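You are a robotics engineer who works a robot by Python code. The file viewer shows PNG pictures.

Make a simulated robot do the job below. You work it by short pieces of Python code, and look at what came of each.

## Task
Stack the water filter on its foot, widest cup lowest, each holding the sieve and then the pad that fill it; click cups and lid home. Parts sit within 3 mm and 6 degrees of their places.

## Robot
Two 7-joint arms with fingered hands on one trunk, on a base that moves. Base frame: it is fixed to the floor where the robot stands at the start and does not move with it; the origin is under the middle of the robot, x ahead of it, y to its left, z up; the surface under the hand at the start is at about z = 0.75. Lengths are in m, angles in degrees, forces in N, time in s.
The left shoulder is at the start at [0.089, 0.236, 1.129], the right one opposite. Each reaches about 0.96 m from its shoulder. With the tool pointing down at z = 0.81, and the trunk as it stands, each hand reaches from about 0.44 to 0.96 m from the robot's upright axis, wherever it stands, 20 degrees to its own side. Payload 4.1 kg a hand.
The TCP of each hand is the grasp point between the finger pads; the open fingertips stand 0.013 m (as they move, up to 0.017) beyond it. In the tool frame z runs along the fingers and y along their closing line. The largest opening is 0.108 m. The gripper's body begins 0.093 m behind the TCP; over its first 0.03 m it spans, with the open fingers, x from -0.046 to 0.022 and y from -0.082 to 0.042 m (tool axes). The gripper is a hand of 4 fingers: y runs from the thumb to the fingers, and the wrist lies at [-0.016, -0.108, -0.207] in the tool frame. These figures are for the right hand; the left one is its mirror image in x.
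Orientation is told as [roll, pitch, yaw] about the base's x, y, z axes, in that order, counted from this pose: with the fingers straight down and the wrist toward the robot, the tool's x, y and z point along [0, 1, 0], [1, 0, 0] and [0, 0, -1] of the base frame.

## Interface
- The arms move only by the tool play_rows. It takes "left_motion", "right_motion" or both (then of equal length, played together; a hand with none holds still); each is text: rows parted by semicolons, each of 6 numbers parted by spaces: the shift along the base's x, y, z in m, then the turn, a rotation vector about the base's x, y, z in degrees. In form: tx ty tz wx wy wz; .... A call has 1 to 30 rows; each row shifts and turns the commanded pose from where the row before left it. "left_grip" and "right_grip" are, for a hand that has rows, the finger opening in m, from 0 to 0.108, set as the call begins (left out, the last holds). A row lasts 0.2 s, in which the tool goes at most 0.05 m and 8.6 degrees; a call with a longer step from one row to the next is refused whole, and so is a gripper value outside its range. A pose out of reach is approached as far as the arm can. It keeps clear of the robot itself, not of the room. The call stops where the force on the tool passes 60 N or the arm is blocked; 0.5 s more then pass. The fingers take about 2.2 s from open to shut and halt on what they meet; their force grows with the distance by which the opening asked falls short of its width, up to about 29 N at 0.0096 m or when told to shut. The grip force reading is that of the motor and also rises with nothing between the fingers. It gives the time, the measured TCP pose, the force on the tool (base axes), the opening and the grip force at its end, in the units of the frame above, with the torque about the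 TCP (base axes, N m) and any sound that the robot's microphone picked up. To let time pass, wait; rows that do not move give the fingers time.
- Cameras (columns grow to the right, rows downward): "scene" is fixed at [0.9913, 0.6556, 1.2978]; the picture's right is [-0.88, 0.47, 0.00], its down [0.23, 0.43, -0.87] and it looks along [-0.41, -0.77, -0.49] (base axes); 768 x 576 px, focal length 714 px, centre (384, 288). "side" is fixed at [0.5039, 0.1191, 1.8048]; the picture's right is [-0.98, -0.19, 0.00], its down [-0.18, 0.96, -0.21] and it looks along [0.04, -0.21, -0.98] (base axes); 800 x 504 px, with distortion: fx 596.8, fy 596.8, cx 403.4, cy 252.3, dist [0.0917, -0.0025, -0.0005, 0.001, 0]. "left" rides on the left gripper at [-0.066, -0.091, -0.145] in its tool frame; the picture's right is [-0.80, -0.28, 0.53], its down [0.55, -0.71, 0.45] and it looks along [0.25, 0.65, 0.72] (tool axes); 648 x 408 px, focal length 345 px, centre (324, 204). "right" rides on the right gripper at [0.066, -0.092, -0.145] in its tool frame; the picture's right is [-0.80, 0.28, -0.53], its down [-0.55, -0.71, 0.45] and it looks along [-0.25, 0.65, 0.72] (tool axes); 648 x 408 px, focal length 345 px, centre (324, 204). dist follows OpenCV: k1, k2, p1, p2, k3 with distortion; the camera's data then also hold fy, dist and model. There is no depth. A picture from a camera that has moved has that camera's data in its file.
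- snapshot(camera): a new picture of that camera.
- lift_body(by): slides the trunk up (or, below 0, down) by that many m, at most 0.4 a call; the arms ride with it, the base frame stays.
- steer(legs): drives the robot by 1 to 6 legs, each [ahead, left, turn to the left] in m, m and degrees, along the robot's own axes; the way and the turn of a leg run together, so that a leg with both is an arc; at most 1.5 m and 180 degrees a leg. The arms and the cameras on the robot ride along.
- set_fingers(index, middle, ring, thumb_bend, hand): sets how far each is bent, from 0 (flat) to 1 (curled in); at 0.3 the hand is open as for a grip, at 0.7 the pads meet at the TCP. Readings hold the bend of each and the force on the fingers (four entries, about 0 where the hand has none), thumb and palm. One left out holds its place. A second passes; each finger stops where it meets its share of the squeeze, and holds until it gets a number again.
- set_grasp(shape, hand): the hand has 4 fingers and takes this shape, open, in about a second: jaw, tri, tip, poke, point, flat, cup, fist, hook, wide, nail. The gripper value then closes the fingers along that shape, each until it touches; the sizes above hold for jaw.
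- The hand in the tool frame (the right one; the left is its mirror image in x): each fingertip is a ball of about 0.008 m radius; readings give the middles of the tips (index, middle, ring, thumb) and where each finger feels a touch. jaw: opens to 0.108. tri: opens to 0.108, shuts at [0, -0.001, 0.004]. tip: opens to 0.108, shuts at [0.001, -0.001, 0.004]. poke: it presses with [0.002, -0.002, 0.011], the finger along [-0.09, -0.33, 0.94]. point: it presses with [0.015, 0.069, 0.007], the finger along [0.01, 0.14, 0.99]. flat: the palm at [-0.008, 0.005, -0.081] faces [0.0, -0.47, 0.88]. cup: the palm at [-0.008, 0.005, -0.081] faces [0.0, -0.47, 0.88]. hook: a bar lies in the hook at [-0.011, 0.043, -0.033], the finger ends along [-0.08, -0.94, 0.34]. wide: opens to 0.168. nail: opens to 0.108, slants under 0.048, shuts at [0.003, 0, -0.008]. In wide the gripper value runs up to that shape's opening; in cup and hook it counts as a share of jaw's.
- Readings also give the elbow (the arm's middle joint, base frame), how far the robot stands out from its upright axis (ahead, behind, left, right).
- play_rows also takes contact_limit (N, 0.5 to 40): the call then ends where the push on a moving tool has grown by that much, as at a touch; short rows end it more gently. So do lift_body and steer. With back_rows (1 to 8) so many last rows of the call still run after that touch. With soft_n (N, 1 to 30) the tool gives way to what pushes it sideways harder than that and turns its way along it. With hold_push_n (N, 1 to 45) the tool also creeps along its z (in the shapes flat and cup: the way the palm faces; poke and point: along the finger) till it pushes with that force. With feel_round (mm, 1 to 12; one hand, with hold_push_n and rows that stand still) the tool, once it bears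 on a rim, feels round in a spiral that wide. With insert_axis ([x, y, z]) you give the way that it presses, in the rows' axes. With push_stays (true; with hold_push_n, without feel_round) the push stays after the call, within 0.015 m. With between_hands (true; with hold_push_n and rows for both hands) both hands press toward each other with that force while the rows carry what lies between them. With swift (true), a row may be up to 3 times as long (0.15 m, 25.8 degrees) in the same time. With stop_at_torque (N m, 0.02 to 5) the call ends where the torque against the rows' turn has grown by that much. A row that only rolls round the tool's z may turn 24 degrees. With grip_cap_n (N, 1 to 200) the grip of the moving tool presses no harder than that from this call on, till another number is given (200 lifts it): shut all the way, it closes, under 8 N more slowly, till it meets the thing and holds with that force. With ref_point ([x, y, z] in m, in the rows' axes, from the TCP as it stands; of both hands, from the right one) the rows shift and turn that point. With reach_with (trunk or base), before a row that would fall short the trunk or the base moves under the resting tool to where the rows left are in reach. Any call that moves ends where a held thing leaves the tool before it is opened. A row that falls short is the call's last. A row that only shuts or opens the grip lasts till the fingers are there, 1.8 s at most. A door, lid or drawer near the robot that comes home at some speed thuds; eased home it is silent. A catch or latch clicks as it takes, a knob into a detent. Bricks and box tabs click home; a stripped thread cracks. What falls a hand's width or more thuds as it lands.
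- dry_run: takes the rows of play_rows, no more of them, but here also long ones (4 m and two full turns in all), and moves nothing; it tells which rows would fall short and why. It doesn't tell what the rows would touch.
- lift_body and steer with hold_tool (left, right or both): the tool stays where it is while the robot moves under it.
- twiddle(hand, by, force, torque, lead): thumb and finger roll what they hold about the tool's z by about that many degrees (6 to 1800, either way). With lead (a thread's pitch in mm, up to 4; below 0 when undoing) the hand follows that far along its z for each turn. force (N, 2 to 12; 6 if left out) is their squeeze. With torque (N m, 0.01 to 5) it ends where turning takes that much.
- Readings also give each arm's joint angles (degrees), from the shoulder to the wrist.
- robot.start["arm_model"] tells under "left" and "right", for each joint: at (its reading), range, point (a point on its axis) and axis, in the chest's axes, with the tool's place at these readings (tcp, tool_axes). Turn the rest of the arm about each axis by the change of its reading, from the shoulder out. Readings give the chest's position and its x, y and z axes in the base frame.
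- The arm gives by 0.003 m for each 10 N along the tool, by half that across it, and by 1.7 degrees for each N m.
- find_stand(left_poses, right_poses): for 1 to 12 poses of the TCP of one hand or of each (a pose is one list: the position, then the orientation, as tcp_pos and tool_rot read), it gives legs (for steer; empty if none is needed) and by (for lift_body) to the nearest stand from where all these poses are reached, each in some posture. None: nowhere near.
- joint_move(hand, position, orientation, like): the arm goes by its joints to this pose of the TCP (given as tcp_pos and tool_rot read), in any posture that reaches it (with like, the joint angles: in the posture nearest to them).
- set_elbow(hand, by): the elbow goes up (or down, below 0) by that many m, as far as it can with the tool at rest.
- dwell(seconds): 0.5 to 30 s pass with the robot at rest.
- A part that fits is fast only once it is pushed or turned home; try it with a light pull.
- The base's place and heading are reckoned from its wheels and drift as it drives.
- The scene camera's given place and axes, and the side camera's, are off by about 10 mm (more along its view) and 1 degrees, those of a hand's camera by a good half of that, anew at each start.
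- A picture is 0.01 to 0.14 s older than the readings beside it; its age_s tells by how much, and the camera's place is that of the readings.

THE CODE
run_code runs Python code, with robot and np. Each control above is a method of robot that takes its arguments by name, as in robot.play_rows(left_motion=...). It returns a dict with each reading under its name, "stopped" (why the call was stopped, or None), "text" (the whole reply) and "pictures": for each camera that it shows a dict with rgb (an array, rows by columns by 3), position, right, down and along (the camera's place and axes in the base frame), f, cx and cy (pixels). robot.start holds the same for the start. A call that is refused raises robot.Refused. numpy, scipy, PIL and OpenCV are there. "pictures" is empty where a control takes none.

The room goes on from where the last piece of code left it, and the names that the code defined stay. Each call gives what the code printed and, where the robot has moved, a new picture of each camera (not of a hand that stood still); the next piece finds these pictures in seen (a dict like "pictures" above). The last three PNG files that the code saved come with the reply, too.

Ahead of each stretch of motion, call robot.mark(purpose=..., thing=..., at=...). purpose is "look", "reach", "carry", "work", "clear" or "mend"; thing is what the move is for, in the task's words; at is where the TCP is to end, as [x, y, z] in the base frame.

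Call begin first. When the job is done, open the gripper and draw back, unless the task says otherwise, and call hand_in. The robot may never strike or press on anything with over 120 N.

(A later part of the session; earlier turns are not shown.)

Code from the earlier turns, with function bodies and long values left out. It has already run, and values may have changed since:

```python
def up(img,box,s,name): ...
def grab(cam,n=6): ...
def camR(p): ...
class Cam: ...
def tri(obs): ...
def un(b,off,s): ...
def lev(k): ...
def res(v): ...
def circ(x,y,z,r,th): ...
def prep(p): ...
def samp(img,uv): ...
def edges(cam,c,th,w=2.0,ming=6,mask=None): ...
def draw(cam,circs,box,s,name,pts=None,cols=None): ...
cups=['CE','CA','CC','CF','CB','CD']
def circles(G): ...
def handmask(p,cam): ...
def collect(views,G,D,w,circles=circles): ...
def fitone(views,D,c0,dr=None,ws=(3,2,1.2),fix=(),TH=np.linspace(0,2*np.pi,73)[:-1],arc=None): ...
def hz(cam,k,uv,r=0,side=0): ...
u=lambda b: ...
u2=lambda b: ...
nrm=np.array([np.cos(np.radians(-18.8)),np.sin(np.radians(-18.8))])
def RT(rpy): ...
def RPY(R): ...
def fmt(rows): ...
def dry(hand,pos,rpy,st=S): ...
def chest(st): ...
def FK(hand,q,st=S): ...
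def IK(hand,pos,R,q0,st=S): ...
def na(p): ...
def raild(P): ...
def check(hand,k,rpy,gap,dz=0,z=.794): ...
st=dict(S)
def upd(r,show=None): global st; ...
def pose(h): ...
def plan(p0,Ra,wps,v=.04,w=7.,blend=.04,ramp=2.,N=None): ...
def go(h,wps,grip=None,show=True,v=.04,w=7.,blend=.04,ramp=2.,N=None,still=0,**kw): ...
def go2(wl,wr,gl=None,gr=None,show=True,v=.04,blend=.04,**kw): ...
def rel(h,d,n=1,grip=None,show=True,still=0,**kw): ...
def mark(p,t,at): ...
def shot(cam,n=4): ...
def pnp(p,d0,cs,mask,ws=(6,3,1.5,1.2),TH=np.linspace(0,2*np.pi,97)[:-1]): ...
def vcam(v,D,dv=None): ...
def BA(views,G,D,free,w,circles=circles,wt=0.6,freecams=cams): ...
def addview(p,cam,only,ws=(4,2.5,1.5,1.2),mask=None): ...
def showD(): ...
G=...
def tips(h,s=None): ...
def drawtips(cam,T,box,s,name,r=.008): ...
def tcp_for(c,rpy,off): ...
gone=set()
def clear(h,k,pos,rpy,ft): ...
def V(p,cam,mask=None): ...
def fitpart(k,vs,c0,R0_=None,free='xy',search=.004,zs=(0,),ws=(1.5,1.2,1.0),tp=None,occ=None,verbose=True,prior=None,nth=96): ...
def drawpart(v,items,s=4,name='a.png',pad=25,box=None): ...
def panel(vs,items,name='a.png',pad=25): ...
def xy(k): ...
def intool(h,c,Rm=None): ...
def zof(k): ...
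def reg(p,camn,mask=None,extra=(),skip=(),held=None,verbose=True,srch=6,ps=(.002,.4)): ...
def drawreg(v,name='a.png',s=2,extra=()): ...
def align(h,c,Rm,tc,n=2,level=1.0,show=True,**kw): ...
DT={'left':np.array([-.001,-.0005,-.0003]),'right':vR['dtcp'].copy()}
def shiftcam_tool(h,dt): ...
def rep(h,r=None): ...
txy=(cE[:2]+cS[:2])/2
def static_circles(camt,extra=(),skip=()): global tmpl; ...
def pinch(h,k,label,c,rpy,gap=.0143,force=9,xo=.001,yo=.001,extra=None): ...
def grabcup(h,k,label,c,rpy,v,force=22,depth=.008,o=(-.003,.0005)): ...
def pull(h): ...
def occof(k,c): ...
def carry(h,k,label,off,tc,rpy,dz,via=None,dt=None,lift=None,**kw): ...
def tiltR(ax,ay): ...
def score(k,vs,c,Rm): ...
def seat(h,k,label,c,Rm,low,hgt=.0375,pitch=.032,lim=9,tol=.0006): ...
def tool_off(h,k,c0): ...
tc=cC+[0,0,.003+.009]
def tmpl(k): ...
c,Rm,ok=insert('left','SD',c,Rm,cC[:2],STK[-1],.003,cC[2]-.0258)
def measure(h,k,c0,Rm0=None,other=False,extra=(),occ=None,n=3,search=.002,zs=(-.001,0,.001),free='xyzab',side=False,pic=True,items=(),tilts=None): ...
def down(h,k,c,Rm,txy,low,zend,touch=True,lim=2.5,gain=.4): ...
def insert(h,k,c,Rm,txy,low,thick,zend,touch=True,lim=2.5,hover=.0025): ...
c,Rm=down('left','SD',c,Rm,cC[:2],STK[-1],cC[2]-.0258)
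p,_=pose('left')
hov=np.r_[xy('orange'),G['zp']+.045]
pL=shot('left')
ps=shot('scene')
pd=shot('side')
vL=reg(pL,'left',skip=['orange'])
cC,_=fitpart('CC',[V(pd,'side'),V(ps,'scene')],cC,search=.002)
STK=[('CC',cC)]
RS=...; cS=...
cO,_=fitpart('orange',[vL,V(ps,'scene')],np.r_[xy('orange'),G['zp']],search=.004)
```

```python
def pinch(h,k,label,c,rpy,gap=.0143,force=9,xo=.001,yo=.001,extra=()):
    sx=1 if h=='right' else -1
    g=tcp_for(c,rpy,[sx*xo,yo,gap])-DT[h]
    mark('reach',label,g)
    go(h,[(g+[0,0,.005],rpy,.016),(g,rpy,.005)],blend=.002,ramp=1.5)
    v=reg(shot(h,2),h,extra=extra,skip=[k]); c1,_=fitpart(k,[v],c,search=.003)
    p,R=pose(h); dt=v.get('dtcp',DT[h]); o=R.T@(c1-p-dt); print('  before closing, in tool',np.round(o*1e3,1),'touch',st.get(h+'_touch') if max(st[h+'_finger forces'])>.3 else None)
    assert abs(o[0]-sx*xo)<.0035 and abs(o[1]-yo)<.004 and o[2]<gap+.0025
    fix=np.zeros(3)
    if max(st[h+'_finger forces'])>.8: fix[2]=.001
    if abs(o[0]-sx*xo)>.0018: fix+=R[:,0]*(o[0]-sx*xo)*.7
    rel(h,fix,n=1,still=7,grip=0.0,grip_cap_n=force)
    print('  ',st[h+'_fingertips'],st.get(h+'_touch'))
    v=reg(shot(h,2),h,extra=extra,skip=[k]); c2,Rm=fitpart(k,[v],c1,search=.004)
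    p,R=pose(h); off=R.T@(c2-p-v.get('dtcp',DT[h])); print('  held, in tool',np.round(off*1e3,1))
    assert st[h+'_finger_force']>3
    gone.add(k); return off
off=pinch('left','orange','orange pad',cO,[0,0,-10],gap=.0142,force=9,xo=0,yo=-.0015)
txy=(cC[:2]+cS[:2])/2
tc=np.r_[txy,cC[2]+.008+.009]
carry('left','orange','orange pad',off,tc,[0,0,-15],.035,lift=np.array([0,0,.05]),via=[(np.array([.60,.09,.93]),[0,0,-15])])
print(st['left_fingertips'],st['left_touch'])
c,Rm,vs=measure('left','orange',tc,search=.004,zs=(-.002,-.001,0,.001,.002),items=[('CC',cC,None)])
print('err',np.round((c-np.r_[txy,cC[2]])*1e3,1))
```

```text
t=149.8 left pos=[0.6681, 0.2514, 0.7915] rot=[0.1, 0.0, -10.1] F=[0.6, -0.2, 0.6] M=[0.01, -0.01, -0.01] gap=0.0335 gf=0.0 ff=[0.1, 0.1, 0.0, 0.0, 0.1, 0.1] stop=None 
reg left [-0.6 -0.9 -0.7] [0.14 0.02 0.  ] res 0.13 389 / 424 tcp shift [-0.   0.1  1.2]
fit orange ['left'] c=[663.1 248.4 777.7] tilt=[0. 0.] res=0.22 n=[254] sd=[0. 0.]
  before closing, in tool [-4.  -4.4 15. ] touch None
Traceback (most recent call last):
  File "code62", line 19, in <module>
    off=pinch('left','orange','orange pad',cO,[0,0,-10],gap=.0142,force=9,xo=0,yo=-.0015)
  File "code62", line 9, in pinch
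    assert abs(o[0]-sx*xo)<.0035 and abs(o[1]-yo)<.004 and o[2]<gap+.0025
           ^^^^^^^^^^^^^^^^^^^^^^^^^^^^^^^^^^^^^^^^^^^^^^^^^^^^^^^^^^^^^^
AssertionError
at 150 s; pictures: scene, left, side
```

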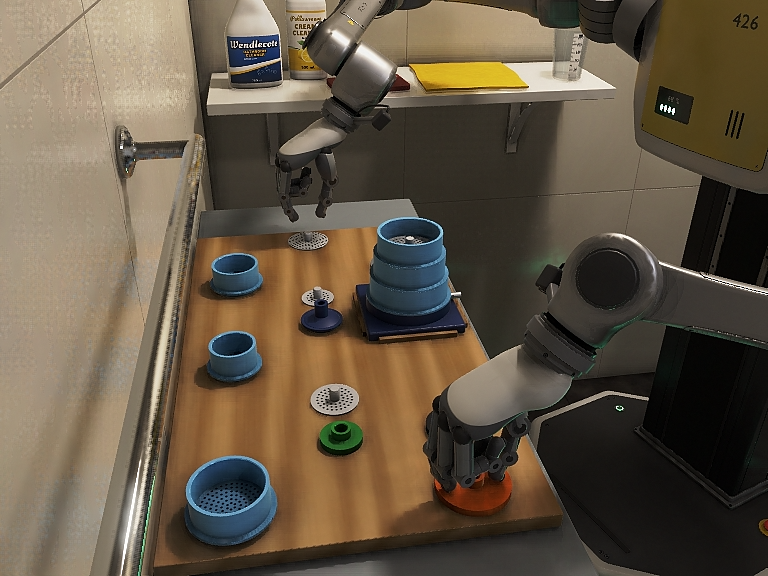

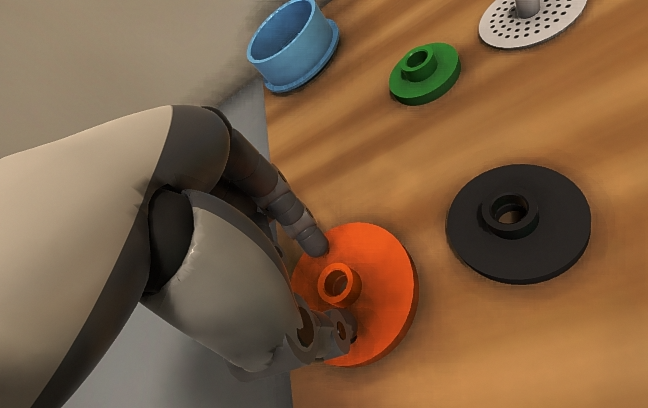

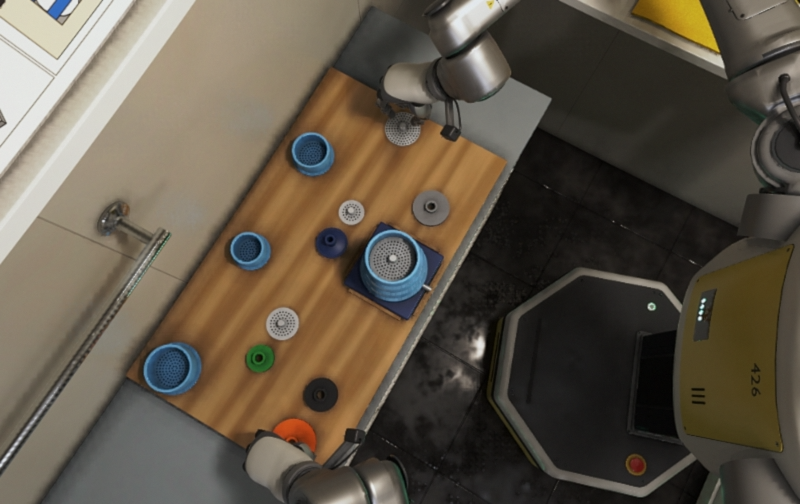

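```python
def cmd(h):
    acc=[]
    for o in (0,.00025,.0005,.00075):
        d=robot.dry_run(**{h+'_motion':fmt([[o,o,o,0,0,0]])})
        T=np.array([v for k,v in d.items() if k.startswith(h+' fingertips at the last')][0])-o
        acc.append(T)
    T=np.mean(acc,0); return pose(h)[0]+(T-tips(h))[[0,3]].mean(0)
for h in ('left','right'): print(h,np.round((cmd(h)-pose(h)[0])*1e3,2))
print(robot.dry_run(left_motion='0 0 0 0 0 0')['text'])
```

```text
left [-1.37 -1.53 -0.13]
right [-0.76 -1.78 -0.7 ]
every row is in reach
left fingertips at the last pose, as now bent (base frame): [[0.69, 0.246, 0.787], [0.665, 0.26, 0.842], [0.663, 0.278, 0.851], [0.642, 0.256, 0.788]]
at 150 s; pictures: scene, side
```

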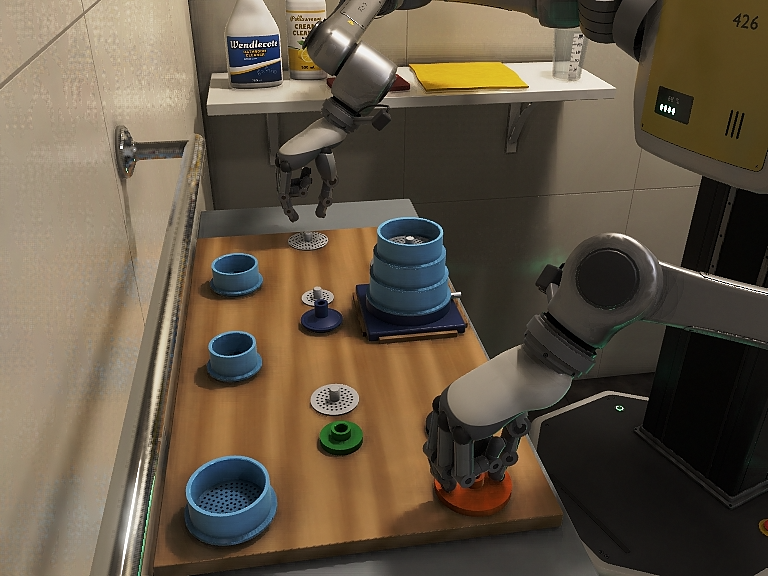

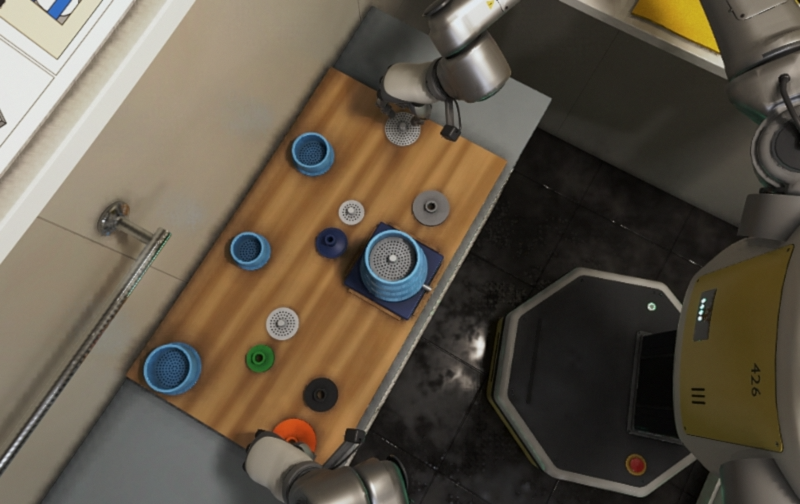

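```python
def close_on(h,k,c1,o,want,force,extra=()):
    p,R=pose(h); e=o-want; fix=np.zeros(3)
    if max(st[h+'_finger forces'])>.8: fix[2]=.001
    elif e[2]>.0006: fix[2]=-min(e[2],.002)
    if abs(e[0])>.0012 or abs(e[1])>.0025: fix+=(R[:,0]*e[0]+R[:,1]*e[1])*.75
    if abs(e[0])>.003:
        rel(h,fix,n=2); fix=np.zeros(3)
        v=reg(shot(h,2),h,extra=extra,skip=[k]); c1,_=fitpart(k,[v],c1,search=.003)
        p,R=pose(h); o=R.T@(c1-p-v['dtcp']); print('  now in tool',np.round(o*1e3,1)); assert abs(o[0]-want[0])<.003
    rel(h,fix,n=1,still=7,grip=0.0,grip_cap_n=force)
    print('  ',st[h+'_fingertips'],st.get(h+'_touch'))
    v=reg(shot(h,2),h,extra=extra,skip=[k]); c2,Rm=fitpart(k,[v],c1,search=.004)
    p,R=pose(h); off=R.T@(c2-p-v.get('dtcp',DT[h])); print('  held, in tool',np.round(off*1e3,1))
    assert st[h+'_finger_force']>3
    gone.add(k); return off
def go(h,wps,grip=None,show=True,v=.04,w=7.,blend=.04,ramp=2.,N=None,still=0,base=None,**kw):
    rows=plan(cmd(h) if base is None else base,pose(h)[1],wps,v,w,blend,ramp,N)
    if still: rows=np.r_[rows,np.zeros((still,6))]
    assert len(rows)<=30,len(rows)
    a={h+'_motion':fmt(rows)}
    d=robot.dry_run(**a)
    if 'every row is in reach' not in d['text']:
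        print('DRY:',d['text'][:400]); raise RuntimeError('out of reach')
    if grip is not None:a[h+'_grip']=grip
    return upd(robot.play_rows(**a,**kw),h if show else None)
def pinch(h,k,label,c,rpy,gap=.0143,force=9,xo=0,yo=-.0015,extra=()):
    sx=1 if h=='right' else -1; want=np.array([sx*xo,yo,gap])
    g=tcp_for(c,rpy,want)
    mark('reach',label,g)
    act=pose(h)[0]+DT[h]; cm=cmd(h); print('  actual-cmd',np.round((act-cm)*1e3,1))
    go(h,[(g+[0,0,.005],rpy,.016),(g,rpy,.005)],blend=.002,ramp=1.5,base=cm+.45*(act-cm))
    v=reg(shot(h,2),h,extra=extra,skip=[k]); c1,_=fitpart(k,[v],c,search=.003)
    p,R=pose(h); dt=v.get('dtcp',DT[h]); o=R.T@(c1-p-dt); print('  before closing, in tool',np.round(o*1e3,1),'actual-cmd',np.round((p+dt-cmd(h))*1e3,1))
    assert np.abs(o-want).max()<.006
    return close_on(h,k,c1,o,want,force,extra)
def carry(h,k,label,off,tc,rpy,dz,via=None,lift=None,**kw):
    p=cmd(h); dt={'left':np.array([-.0005,-.0008,0]),'right':np.array([.0005,.0008,0])}[h]
    tgt=tcp_for(tc,rpy,off)-dt
    mark('carry',label,tgt-[0,0,dz])
    d=p[:2]-tgt[:2]; d/=np.linalg.norm(d)
    w=[] if p[2]>tgt[2]-.01 else [(np.r_[p[:2],tgt[2]+.008] if lift is None else p+lift,None,.03)]
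    w+=(via or [])+[(tgt+np.r_[d*.006,.017],rpy),(tgt,rpy,.012)]
    return go(h,w,blend=.025,base=p,**kw)
off=close_on('left','orange',cO,np.array([-.004,-.0044,.015]),np.array([0,-.0015,.014]),9)
txy=(cC[:2]+cS[:2])/2
tc=np.r_[txy,cC[2]+.008+.009]
carry('left','orange','orange pad',off,tc,[0,0,-15],.035,lift=np.array([0,0,.05]),via=[(np.array([.60,.09,.93]),[0,0,-15])])
print(st['left_fingertips'],st['left_touch'])
c,Rm,vs=measure('left','orange',tc,search=.004,zs=(-.002,-.001,0,.001,.002),items=[('CC',cC,None)])
print('err',np.round((c-np.r_[txy,cC[2]])*1e3,1),'actual-cmd',np.round((pose('left')[0]+vs[1]['dtcp']-cmd('left'))*1e3,1))
```

```text
t=150.7 left pos=[0.6647, 0.2479, 0.7906] rot=[0.1, -0.1, -10.1] F=[0.3, 0.5, 1.2] M=[-0.04, -0.04, 0.0] gap=0.0337 gf=0.1 ff=[1.8, 0.1, 0.0, 0.1, 0.0, 0.1] stop=None 
reg left [ 1.4 -0.6 -0.2] [ 0.15  0.01 -0.06] res 0.14 390 / 432 tcp shift [-0.6 -1.1 -0.4]
fit orange ['left'] c=[662.8 248.2 777.7] tilt=[0. 0.] res=0.22 n=[256] sd=[0. 0.]
  now in tool [ 1.1 -1.5 12.5]
t=153.2 left pos=[0.6645, 0.2478, 0.791] rot=[0.1, -0.1, -10.0] F=[0.3, 0.5, 3.6] M=[-0.02, -0.02, 0.0] gap=0.012 gf=9.3 ff=[13.2, 0.1, 0.0, 0.1, 10.0, 0.1] stop=None {'left_mean force': [0.24, 0.09, 2.99]}
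   [[-0.0015, 0.0093, 0.0051], [0.009, -0.0044, -0.0599], [0.0266, -0.0059, -0.0693], [0.0013, -0.0221, 0.003]] [[-0.0019, 0.0063, 0.0063], None, None, [0.0024, -0.0163, 0.004]]
reg left [ 1.5 -0.8 -0.3] [ 0.17  0.02 -0.07] res 0.13 388 / 432 tcp shift [-0.7 -1.2 -0.3]
fit orange ['left'] c=[658.  248.5 777.7] tilt=[0. 0.] res=0.17 n=[217] sd=[0. 0.]
  held, in tool [ 0.9 -6.1 13. ]
t=156.9 left pos=[0.5615, -0.0682, 0.9255] rot=[0.0, 0.2, -15.0] F=[-0.2, 0.1, -0.5] M=[0.0, 0.0, 0.04] gap=0.0119 gf=8.6 ff=[9.0, 0.1, 0.0, 0.0, 8.9, 0.1] stop=None 
[[-0.0015, 0.0093, 0.0051], [0.0093, -0.0028, -0.064], [0.0278, -0.0049, -0.0708], [0.0013, -0.0221, 0.003]] [[-0.0021, 0.0044, 0.005], None, None, [0.0018, -0.0162, 0.0039]]
reg left [ 0.6 -1.2 -0.6] [ 0.05  0.09 -0.05] res 0.13 461 / 482 tcp shift [ 0.  -1.   0.7]
fit orange ['scene', 'left'] c=[555.6 -67.  911.4] tilt=[-1.1 -0.2] res=0.20 n=[275, 200] sd=[0.1 0.  0.1 3.4 3. ]
err [-0.2 -0.9 16.3] actual-cmd [-0.6 -1.5  1.2]
at 157 s; pictures: scene, left, side, a.png
```

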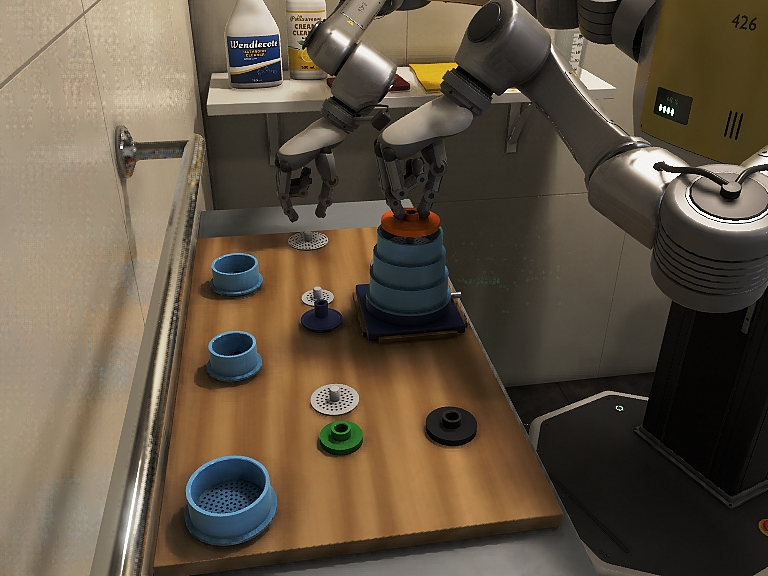

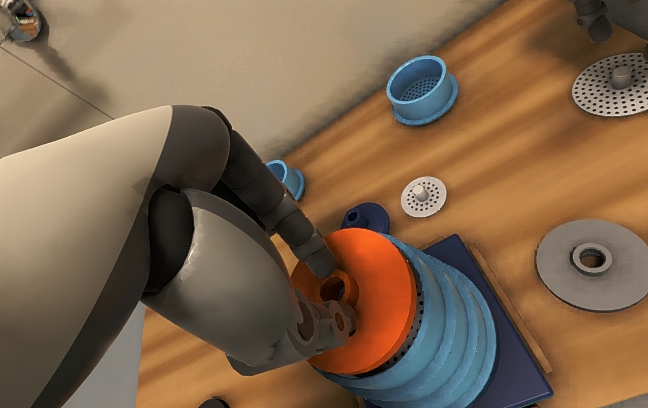

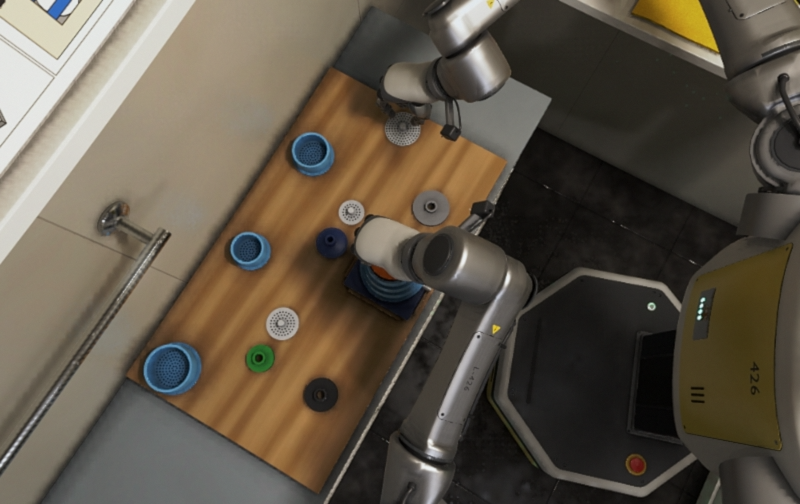

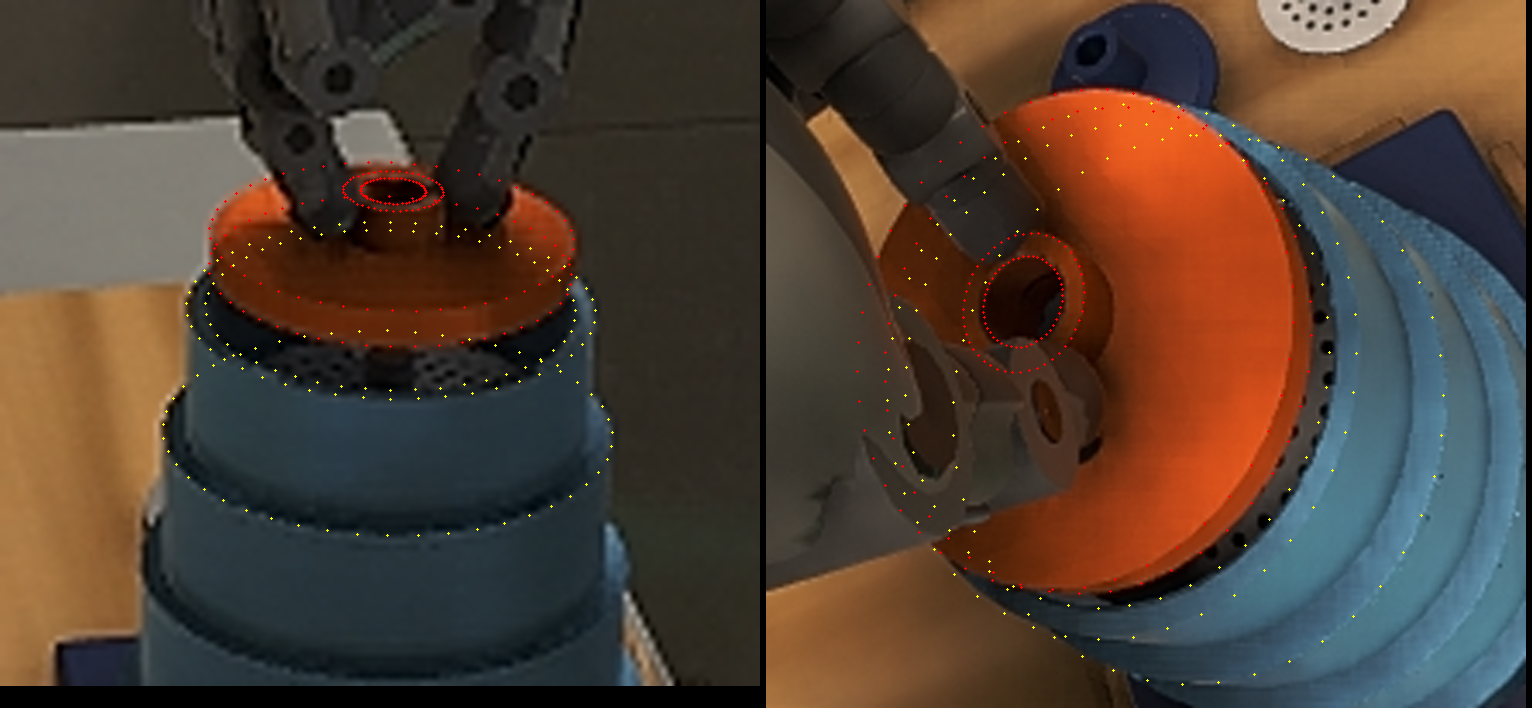

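```python
c,Rm,ok=insert('left','orange',c,Rm,txy,STK[-1],.008,cC[2]-.0178,lim=3); print(ok)
```

```text
t=157.9 left pos=[0.5607, -0.0662, 0.9198] rot=[0.0, 0.2, -15.0] F=[0.1, 0.1, 0.3] M=[-0.02, 0.0, -0.03] gap=0.0119 gf=8.7 ff=[9.2, 0.1, 0.1, 0.0, 8.9, 0.1] stop=None 
reg left [ 1.9 -1.  -1.1] [ 0.11  0.1  -0.04] res 0.13 467 / 485 tcp shift [-1.2 -1.7  0.3]
fit orange ['scene', 'left'] c=[555.8 -66.5 905.7] tilt=[-1.1 -0.3] res=0.22 n=[257, 201] sd=[0.1 0.  0.1 3.4 3.2]
  err [ 0.2 -0.3] above 2.6
t=160.3 left pos=[0.5617, -0.068, 0.8914] rot=[0.0, 0.2, -15.0] F=[-0.1, 0.3, 0.0] M=[0.0, 0.0, 0.0] gap=0.0125 gf=9.3 ff=[10.2, 0.0, 0.1, 0.0, 9.4, 0.1] stop=stopped in row 9 (left hand): the force on the tool changed by as much as w 
reg left [ 0.9 -0.6 -0.9] [0.13 0.2  0.05] res 0.13 426 / 464 tcp shift [-0.7 -0.4  0.6]
fit orange ['scene', 'left'] c=[556.2 -66.6 877.2] tilt=[ 0.2 -0. ] res=0.25 n=[159, 156] sd=[0.1 0.1 0.1 4.9 3.9]
  err [  0.4  -0.4 -17.9] to go -0.1 [[-0.0015, 0.0093, 0.0051], [0.0093, -0.0028, -0.064], [0.0278, -0.0049, -0.0708], [0.0013, -0.0221, 0.003]] [[-0.0019, 0.0054, 0.0052], None, None, [0.0014, -0.0161, 0.0033]]
True
at 160 s; pictures: scene, left, side, a.png
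```

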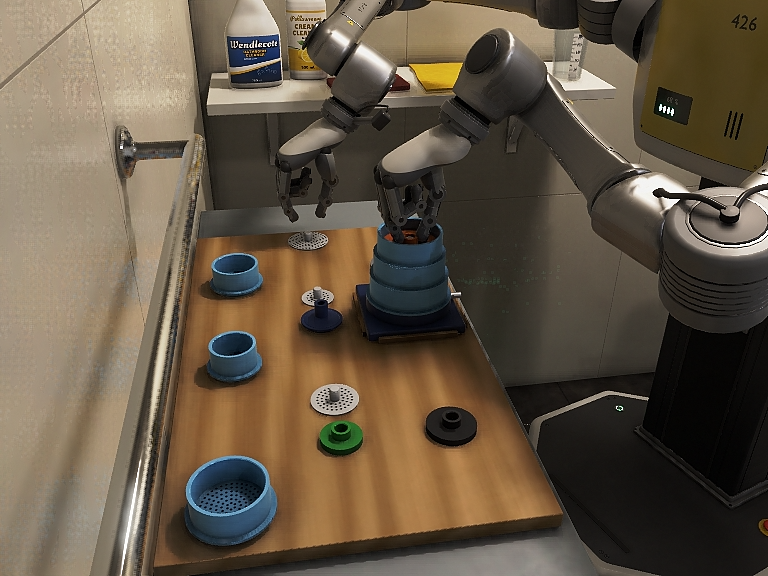

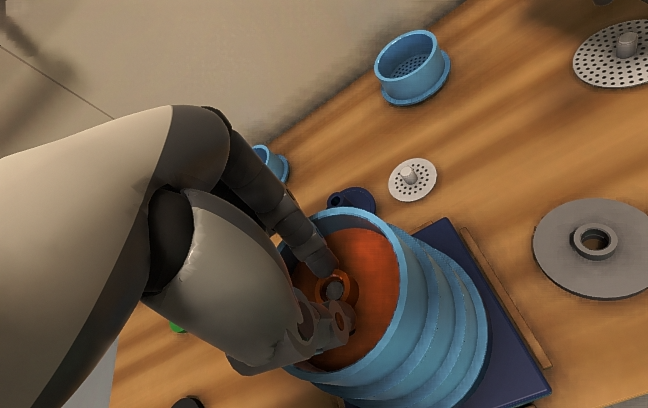

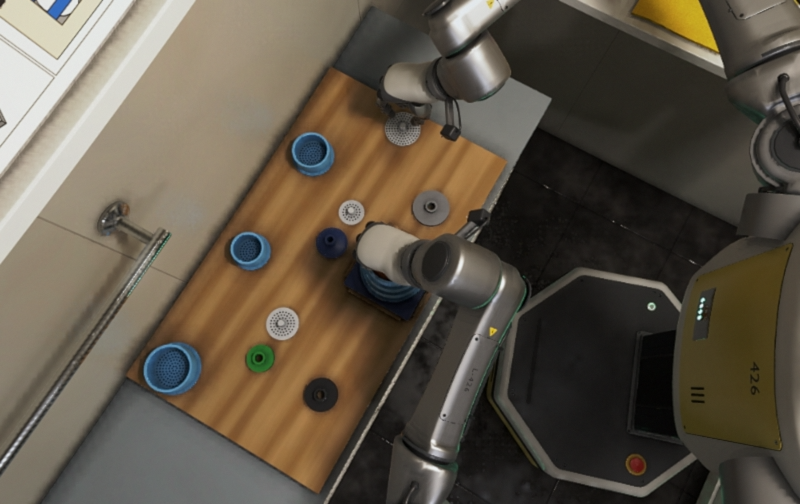

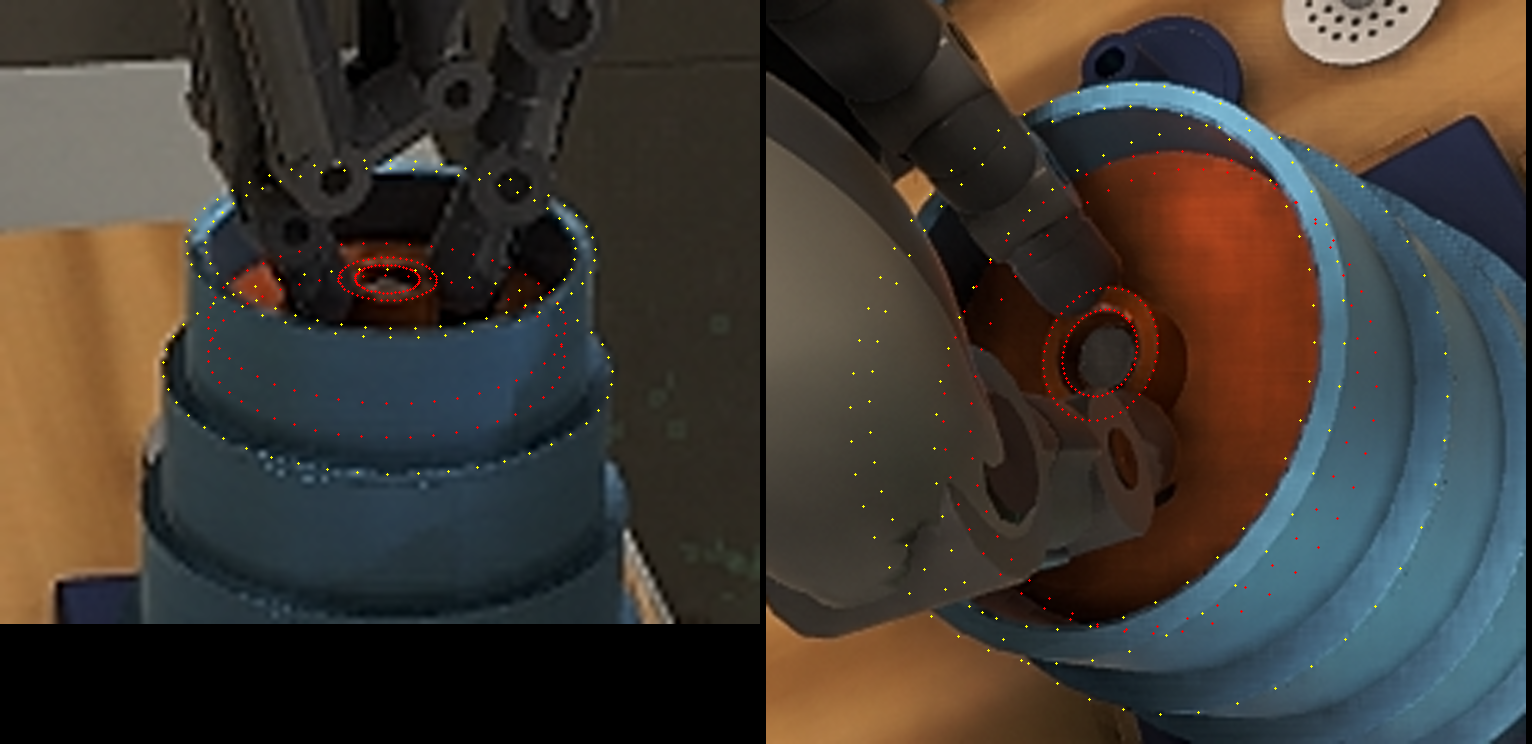

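```python
p,R=pose('left')
mark('clear','orange pad',p+[0,0,.045])
d=-R[:,1]*.004+[0,0,.0008]
upd(robot.play_rows(left_motion=fmt([np.zeros(6)]+[np.r_[d/3,0,0,0]]*3+[np.zeros(6)]*1),left_grip=.028),'left'); print(st['left_fingertips'])
p=cmd('left')
go('left',[(p+[0,0,.04],None,.022)],ramp=1.5,base=p)
upd(robot.set_grasp(shape='tri',hand='left'))
rpyF=[0,0,28]
gF=tcp_for([*xy('CF'),G['zc']-.008],rpyF,[.002,-.0005,0])
check('left','CF',rpyF,.088,dz=.035)
mark('reach','fourth cup',gF)
r=go('left',[(np.array([.66,.03,.925]),[0,0,5]),(gF+np.r_[-nrm*.06,.06],rpyF),(gF+[0,0,.032],rpyF,.02)],grip=.09,blend=.04)
pL=shot('left'); ps=shot('scene'); pd=shot('side')
vL=reg(pL,'left'); cf,_=fitpart('CF',[vL,V(ps,'scene')],np.r_[xy('CF'),G['zc']],search=.004)
clear('left','CF',pose('left')[0]+vL['dtcp'],st['left_tool_rot'],st['left_fingertips']); print(st['left_fingertips'],'actual-cmd',np.round((pose('left')[0]+vL['dtcp']-cmd('left'))*1e3,1))
cC,_=fitpart('CC',[V(pd,'side'),V(ps,'scene')],cC,search=.002); STK=[('CC',cC)]
cP,RP=fitpart('orange',[V(pd,'side'),V(ps,'scene')],cC+[0,0,-.0178],free='xyzab',search=.001,zs=(-.002,-.001,0,.001,.002),occ=occof('CC',cC))
panel([V(pd,'side'),V(ps,'scene')],[('orange',cP,RP),('CC',cC,None)])
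```

```text
t=162.4 left pos=[0.5567, -0.0662, 0.8911] rot=[0.0, 0.2, -14.9] F=[0.6, -0.5, 0.6] M=[0.0, -0.01, -0.02] gap=0.0277 gf=0.0 ff=[0.1, 0.0, 0.0, 0.0, 0.0, 0.0] stop=None 
[[0.0001, 0.0221, 0.0055], [0.0086, -0.0044, -0.0526], [0.0274, -0.0074, -0.0603], [0.0013, -0.0221, 0.003]]
t=163.6 left pos=[0.5594, -0.0654, 0.931] rot=[0.0, 0.2, -15.0] F=[-1.1, -0.7, 0.1] M=[0.02, 0.02, 0.01] gap=0.0275 gf=0.1 ff=[0.0, 0.1, 0.1, 0.0, 0.1, 0.1] stop=None 
left CF [0, 0, 28] ik 0.0 [ 73.  20. -63.  43.  38. -70.  71.] wall: tips 18 knuckle 9 wrist 71 rail 37 nb 36 tip z [825. 825. 829. 827.]
t=168.4 left pos=[0.8867, 0.1664, 0.8309] rot=[0.0, 0.2, 28.1] F=[-0.2, 0.2, 0.4] M=[0.01, 0.0, -0.02] gap=0.088 gf=0.2 ff=[0.0, 0.1, 0.0, 0.0, 0.0, 0.0] stop=None 
reg left [ 0.3 -0.5 -0.3] [ 0.    0.03 -0.08] res 0.24 122 / 130 tcp shift [ 0.3 -0.4  0.4]
fit CF ['left', 'scene'] c=[884.4 168.4 807.1] tilt=[0. 0.] res=0.24 n=[162, 209] sd=[0. 0.]
own [  8.9   7.1 -21.2   4.8] nb [229.7 240.3 208.8 163.8] wall [14.  28.5 81.8 96.5] z [826.9 826.6 891.6 829.6]
[[-0.0099, 0.0521, 0.0042], [0.0095, 0.0516, 0.0045], [0.0274, -0.0074, -0.0603], [0.0058, -0.0519, 0.0019]] actual-cmd [ 1.3 -0.7 -0.1]
fit CC ['side', 'scene'] c=[556.3 -66.4 895.1] tilt=[0. 0.] res=0.13 n=[242, 30] sd=[0.1 0.1]
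fit orange ['side', 'scene'] c=[556.  -63.2 893.2] tilt=[ 0.1 -2.4] res=0.13 n=[225, 0] sd=[ 0.4  1.1  4.9 17.9 24.9]
at 168 s; pictures: scene, left, side, a.png
```

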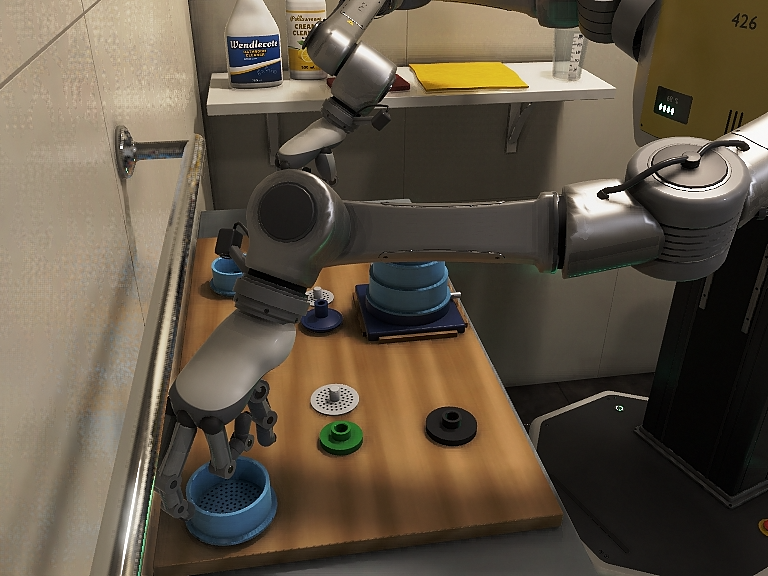

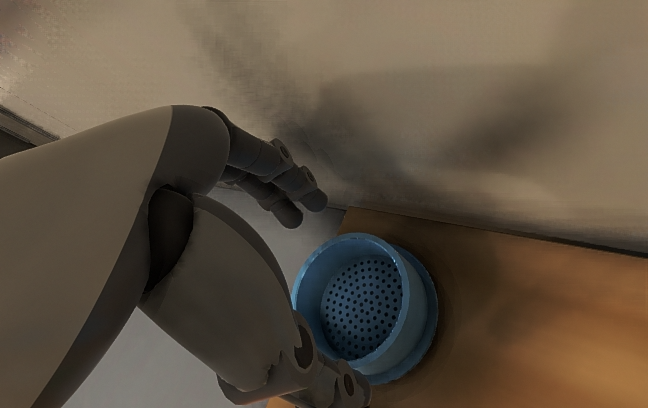

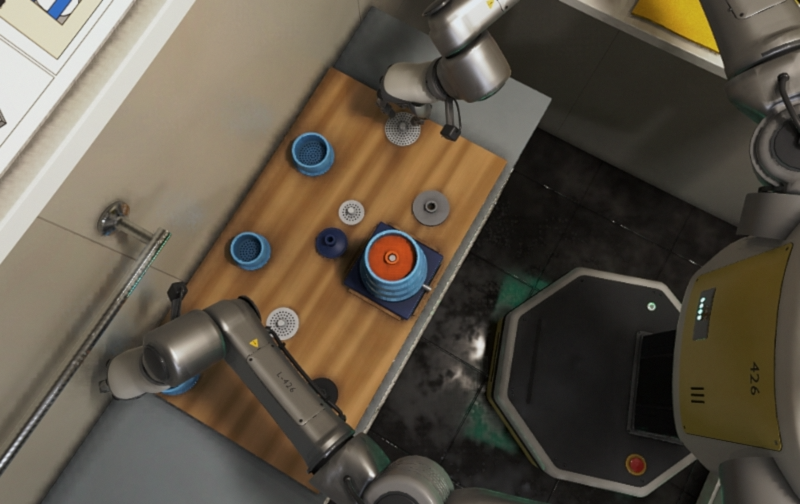

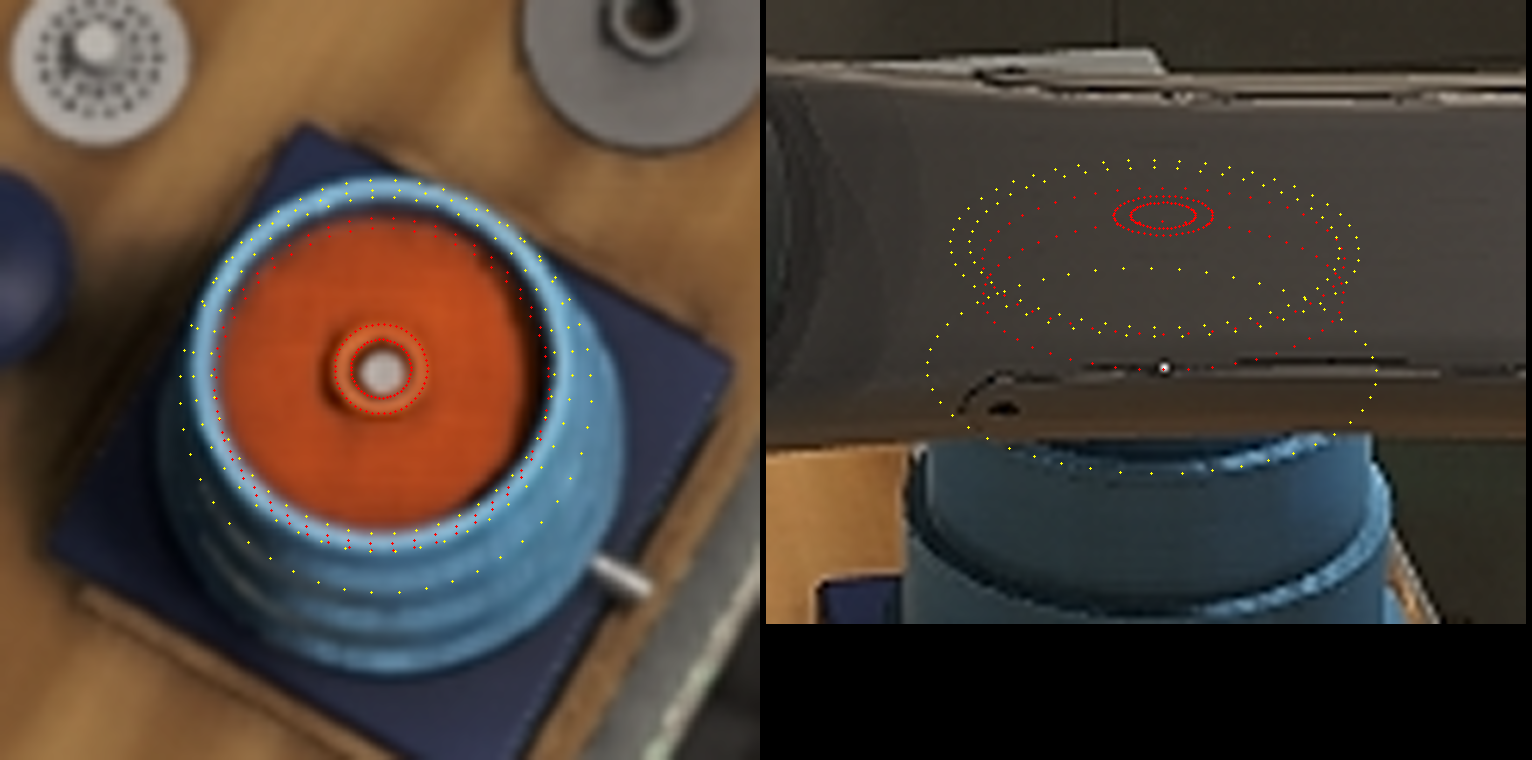

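```python
cP,RP=fitpart('orange',[V(pd,'side')],cC+[0,0,-.0178],search=.002,occ=occof('CC',cC)); assert np.linalg.norm((cP-cC)[:2])<.0013
def grabcup(h,k,label,c,rpy,v,force=22,depth=.008,o=(-.002,-.0005)):
    sx=1 if h=='right' else -1
    DT[h]=v['dtcp'].copy(); act=pose(h)[0]+DT[h]; cm=cmd(h); b=cm+.45*(act-cm)
    g=tcp_for(c,rpy,[sx*o[0],o[1],-depth])
    mark('reach',label,g)
    r=go(h,[(np.r_[g[:2],b[2]-.008],rpy,.012),(g,rpy,.012)],blend=.004,ramp=1.5,contact_limit=6,base=b)
    assert r['stopped'] is None
    R_=.053-.005*cups.index(k)
    rel(h,[0,0,0],n=1,grip=max(0,2*R_-.022),grip_cap_n=force)
    print('  ',st[h+'_fingertips'],st.get(h+'_touch'))
    p,R=pose(h); v=V(shot(h,2),h); c2,Rm=fitpart(k,[v],c,search=.005)
    gone.add(k)
    off=R.T@(c2-p); print('  held, in tool',np.round(off*1e3,1))
    assert st[h+'_finger_force']>10
    return off
off=grabcup('left','CF','fourth cup',cf,rpyF,vL)
tc=cC+[0,0,.0375+.009]
carry('left','CF','fourth cup',off,tc,[0,0,-15],.014,lift=np.r_[-nrm*.012,.035],via=[(np.array([.79,.13,.88]),[0,0,20]),(np.array([.66,.02,.955]),[0,0,-5])])
print(st['left_fingertips'],st['left_touch'])
c,Rm,vs=measure('left','CF',tc,search=.004,zs=(-.002,-.001,0,.001),items=[('CC',cC,None)])
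cC2,_=fitpart('CC',vs,cC,search=.002,occ=[(c[0],c[1],0,.043,c[2]-.037,c[2])])
print('err',np.round((c-cC)*1e3,1))
```

```text
fit orange ['side'] c=[557.1 -66.7 877.3] tilt=[0. 0.] res=0.15 n=[209] sd=[0.1 0.1]
t=170.3 left pos=[0.8856, 0.1665, 0.7991] rot=[0.0, 0.2, 28.1] F=[0.1, -0.2, 0.4] M=[0.05, -0.02, 0.02] gap=0.088 gf=0.0 ff=[0.1, 0.0, 0.0, 0.1, 0.0, 0.1] stop=None 
t=171.6 left pos=[0.8858, 0.1667, 0.7995] rot=[0.0, 0.1, 28.1] F=[0.0, 0.6, 0.4] M=[-0.01, 0.05, 0.0] gap=0.0662 gf=22.1 ff=[10.5, 10.1, 0.0, 0.0, 20.4, 0.0] stop=None {'left_mean force': [0.22, 0.01, 0.43]}
   [[-0.0097, 0.0418, 0.0044], [0.0105, 0.0424, 0.0044], [0.0271, -0.0069, -0.065], [0.0035, -0.0414, 0.0022]] [[-0.0077, 0.0372, 0.0046], [0.0078, 0.0383, 0.0043], None, [0.0044, -0.0371, 0.0029]]
fit CF ['left'] c=[886.7 169.6 807.1] tilt=[0. 0.] res=0.23 n=[101] sd=[0.1 0.1]
  held, in tool [ 2.2  2.2 -7.6]
t=176.0 left pos=[0.5532, -0.0662, 0.9354] rot=[0.1, -0.2, -14.8] F=[0.3, 0.6, -0.1] M=[0.02, -0.03, 0.03] gap=0.0643 gf=22.6 ff=[11.1, 11.3, 0.0, 0.0, 22.0, 0.0] stop=None 
[[-0.0097, 0.0418, 0.0044], [0.0105, 0.0424, 0.0044], [0.0274, -0.004, -0.0711], [0.0035, -0.0414, 0.0022]] [[-0.0076, 0.0379, 0.0042], [0.0083, 0.037, 0.0039], None, [0.0032, -0.0364, 0.003]]
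reg left [ 1.5 -1.3 -1. ] [0.18 0.04 0.02] res 0.12 412 / 430 tcp shift [-1.  -1.6  0.4]
fit CF ['scene', 'left'] c=[555.2 -66.4 942.5] tilt=[-0.1 -0.3] res=0.23 n=[214, 85] sd=[0.1 0.1 0.1 2.8 2.8]
fit CC ['scene', 'left'] c=[556.5 -66.6 895.1] tilt=[0. 0.] res=0.21 n=[137, 69] sd=[0.1 0.1]
err [-1.2 -0.1 47.4]
at 176 s; pictures: scene, left, side, a.png
```

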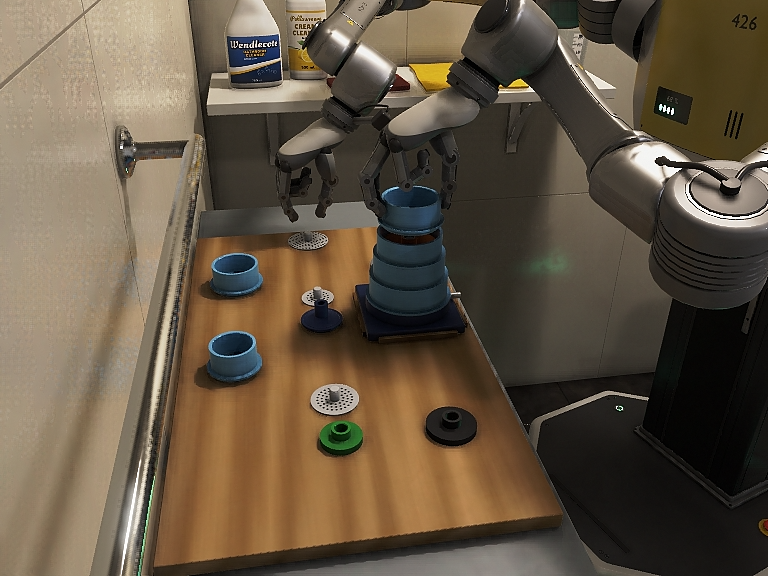

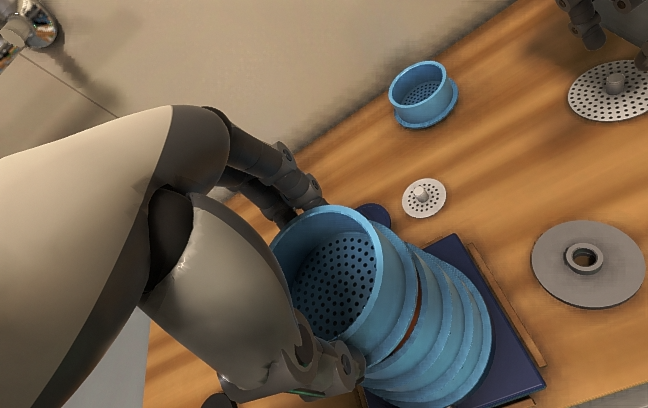

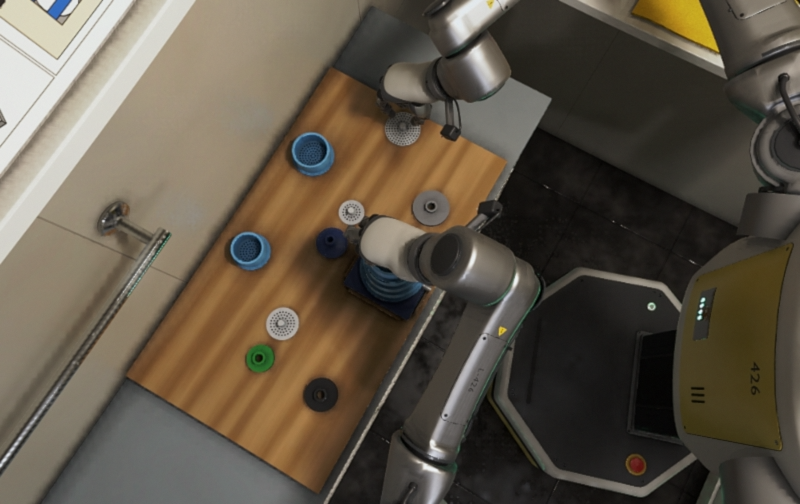

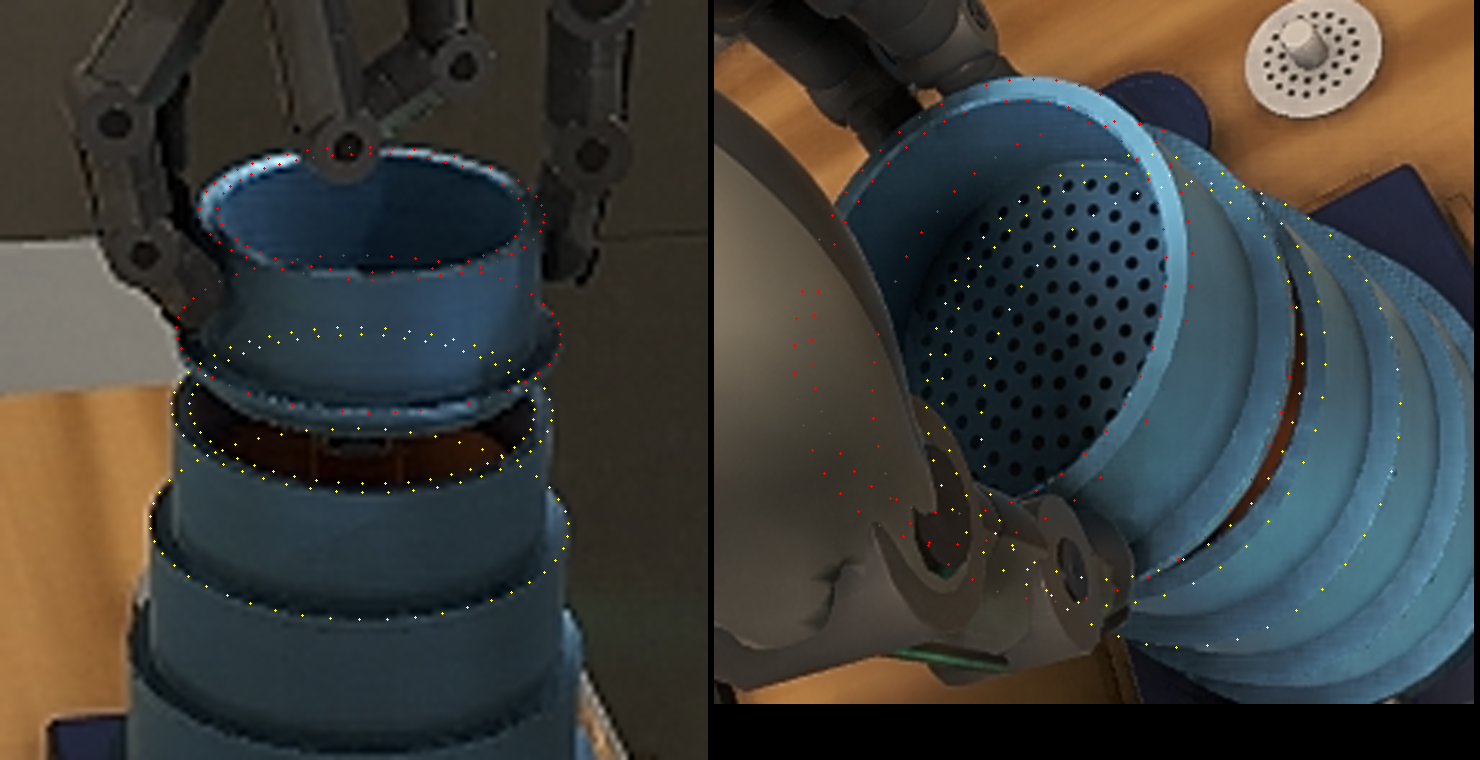

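```python
cC[:2]=(cC[:2]+cC2[:2])/2; STK=[('CC',cC)]
c,Rm,ok=seat('left','CF','fourth cup',c,Rm,STK[-1])
if ok=='snap': held=pull('left')
```

```text
t=177.1 left pos=[0.5559, -0.0674, 0.9275] rot=[0.1, -0.2, -14.8] F=[0.1, 0.3, -0.4] M=[-0.01, 0.02, -0.04] gap=0.0643 gf=22.2 ff=[11.2, 11.3, 0.0, 0.0, 21.9, 0.1] stop=None 
reg left [ 0.8 -1.5  0.1] [0.19 0.06 0.04] res 0.13 421 / 430 tcp shift [ 0.2 -1.2  0.1]
fit CF ['scene', 'left'] c=[556.4 -67.  934.7] tilt=[-0.2 -0.3] res=0.23 n=[212, 90] sd=[0.1 0.1 0.1 2.8 2.8]
  err [-0.  -0.6 39.6]
t=179.8 left pos=[0.556, -0.0682, 0.9186] rot=[0.1, -0.1, -14.8] F=[-1.1, 0.4, 1.0] M=[0.03, 0.05, -0.02] gap=0.0638 gf=21.5 ff=[11.4, 11.2, 0.0, 0.1, 21.8, 0.0] stop=stopped in row 11 (left hand): the force on the tool changed by as much as  {'heard': 'snap'}
reg left [ 1.1 -0.7 -0.6] [ 0.16  0.2  -0.03] res 0.12 420 / 430 tcp shift [-0.6 -0.6  0.4]
fit CF ['scene', 'left'] c=[556.6 -66.8 926.3] tilt=[0.4 0.1] res=0.22 n=[215, 91] sd=[0.1 0.1 0.1 2.6 2.5]
  seated [ 0.1 -0.3 31.3] heard snap
t=181.1 left pos=[0.556, -0.0682, 0.9188] rot=[0.1, -0.1, -14.8] F=[-0.5, 0.9, -1.4] M=[0.0, 0.08, -0.03] gap=0.064 gf=21.9 ff=[11.0, 11.3, 0.0, 0.0, 22.4, 0.0] stop=stopped in row 4 (left hand): the force on the tool changed by as much as w 
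  pull: rose 0.2 mm; stopped: True
at 181 s; pictures: scene, left, side, a.png
```

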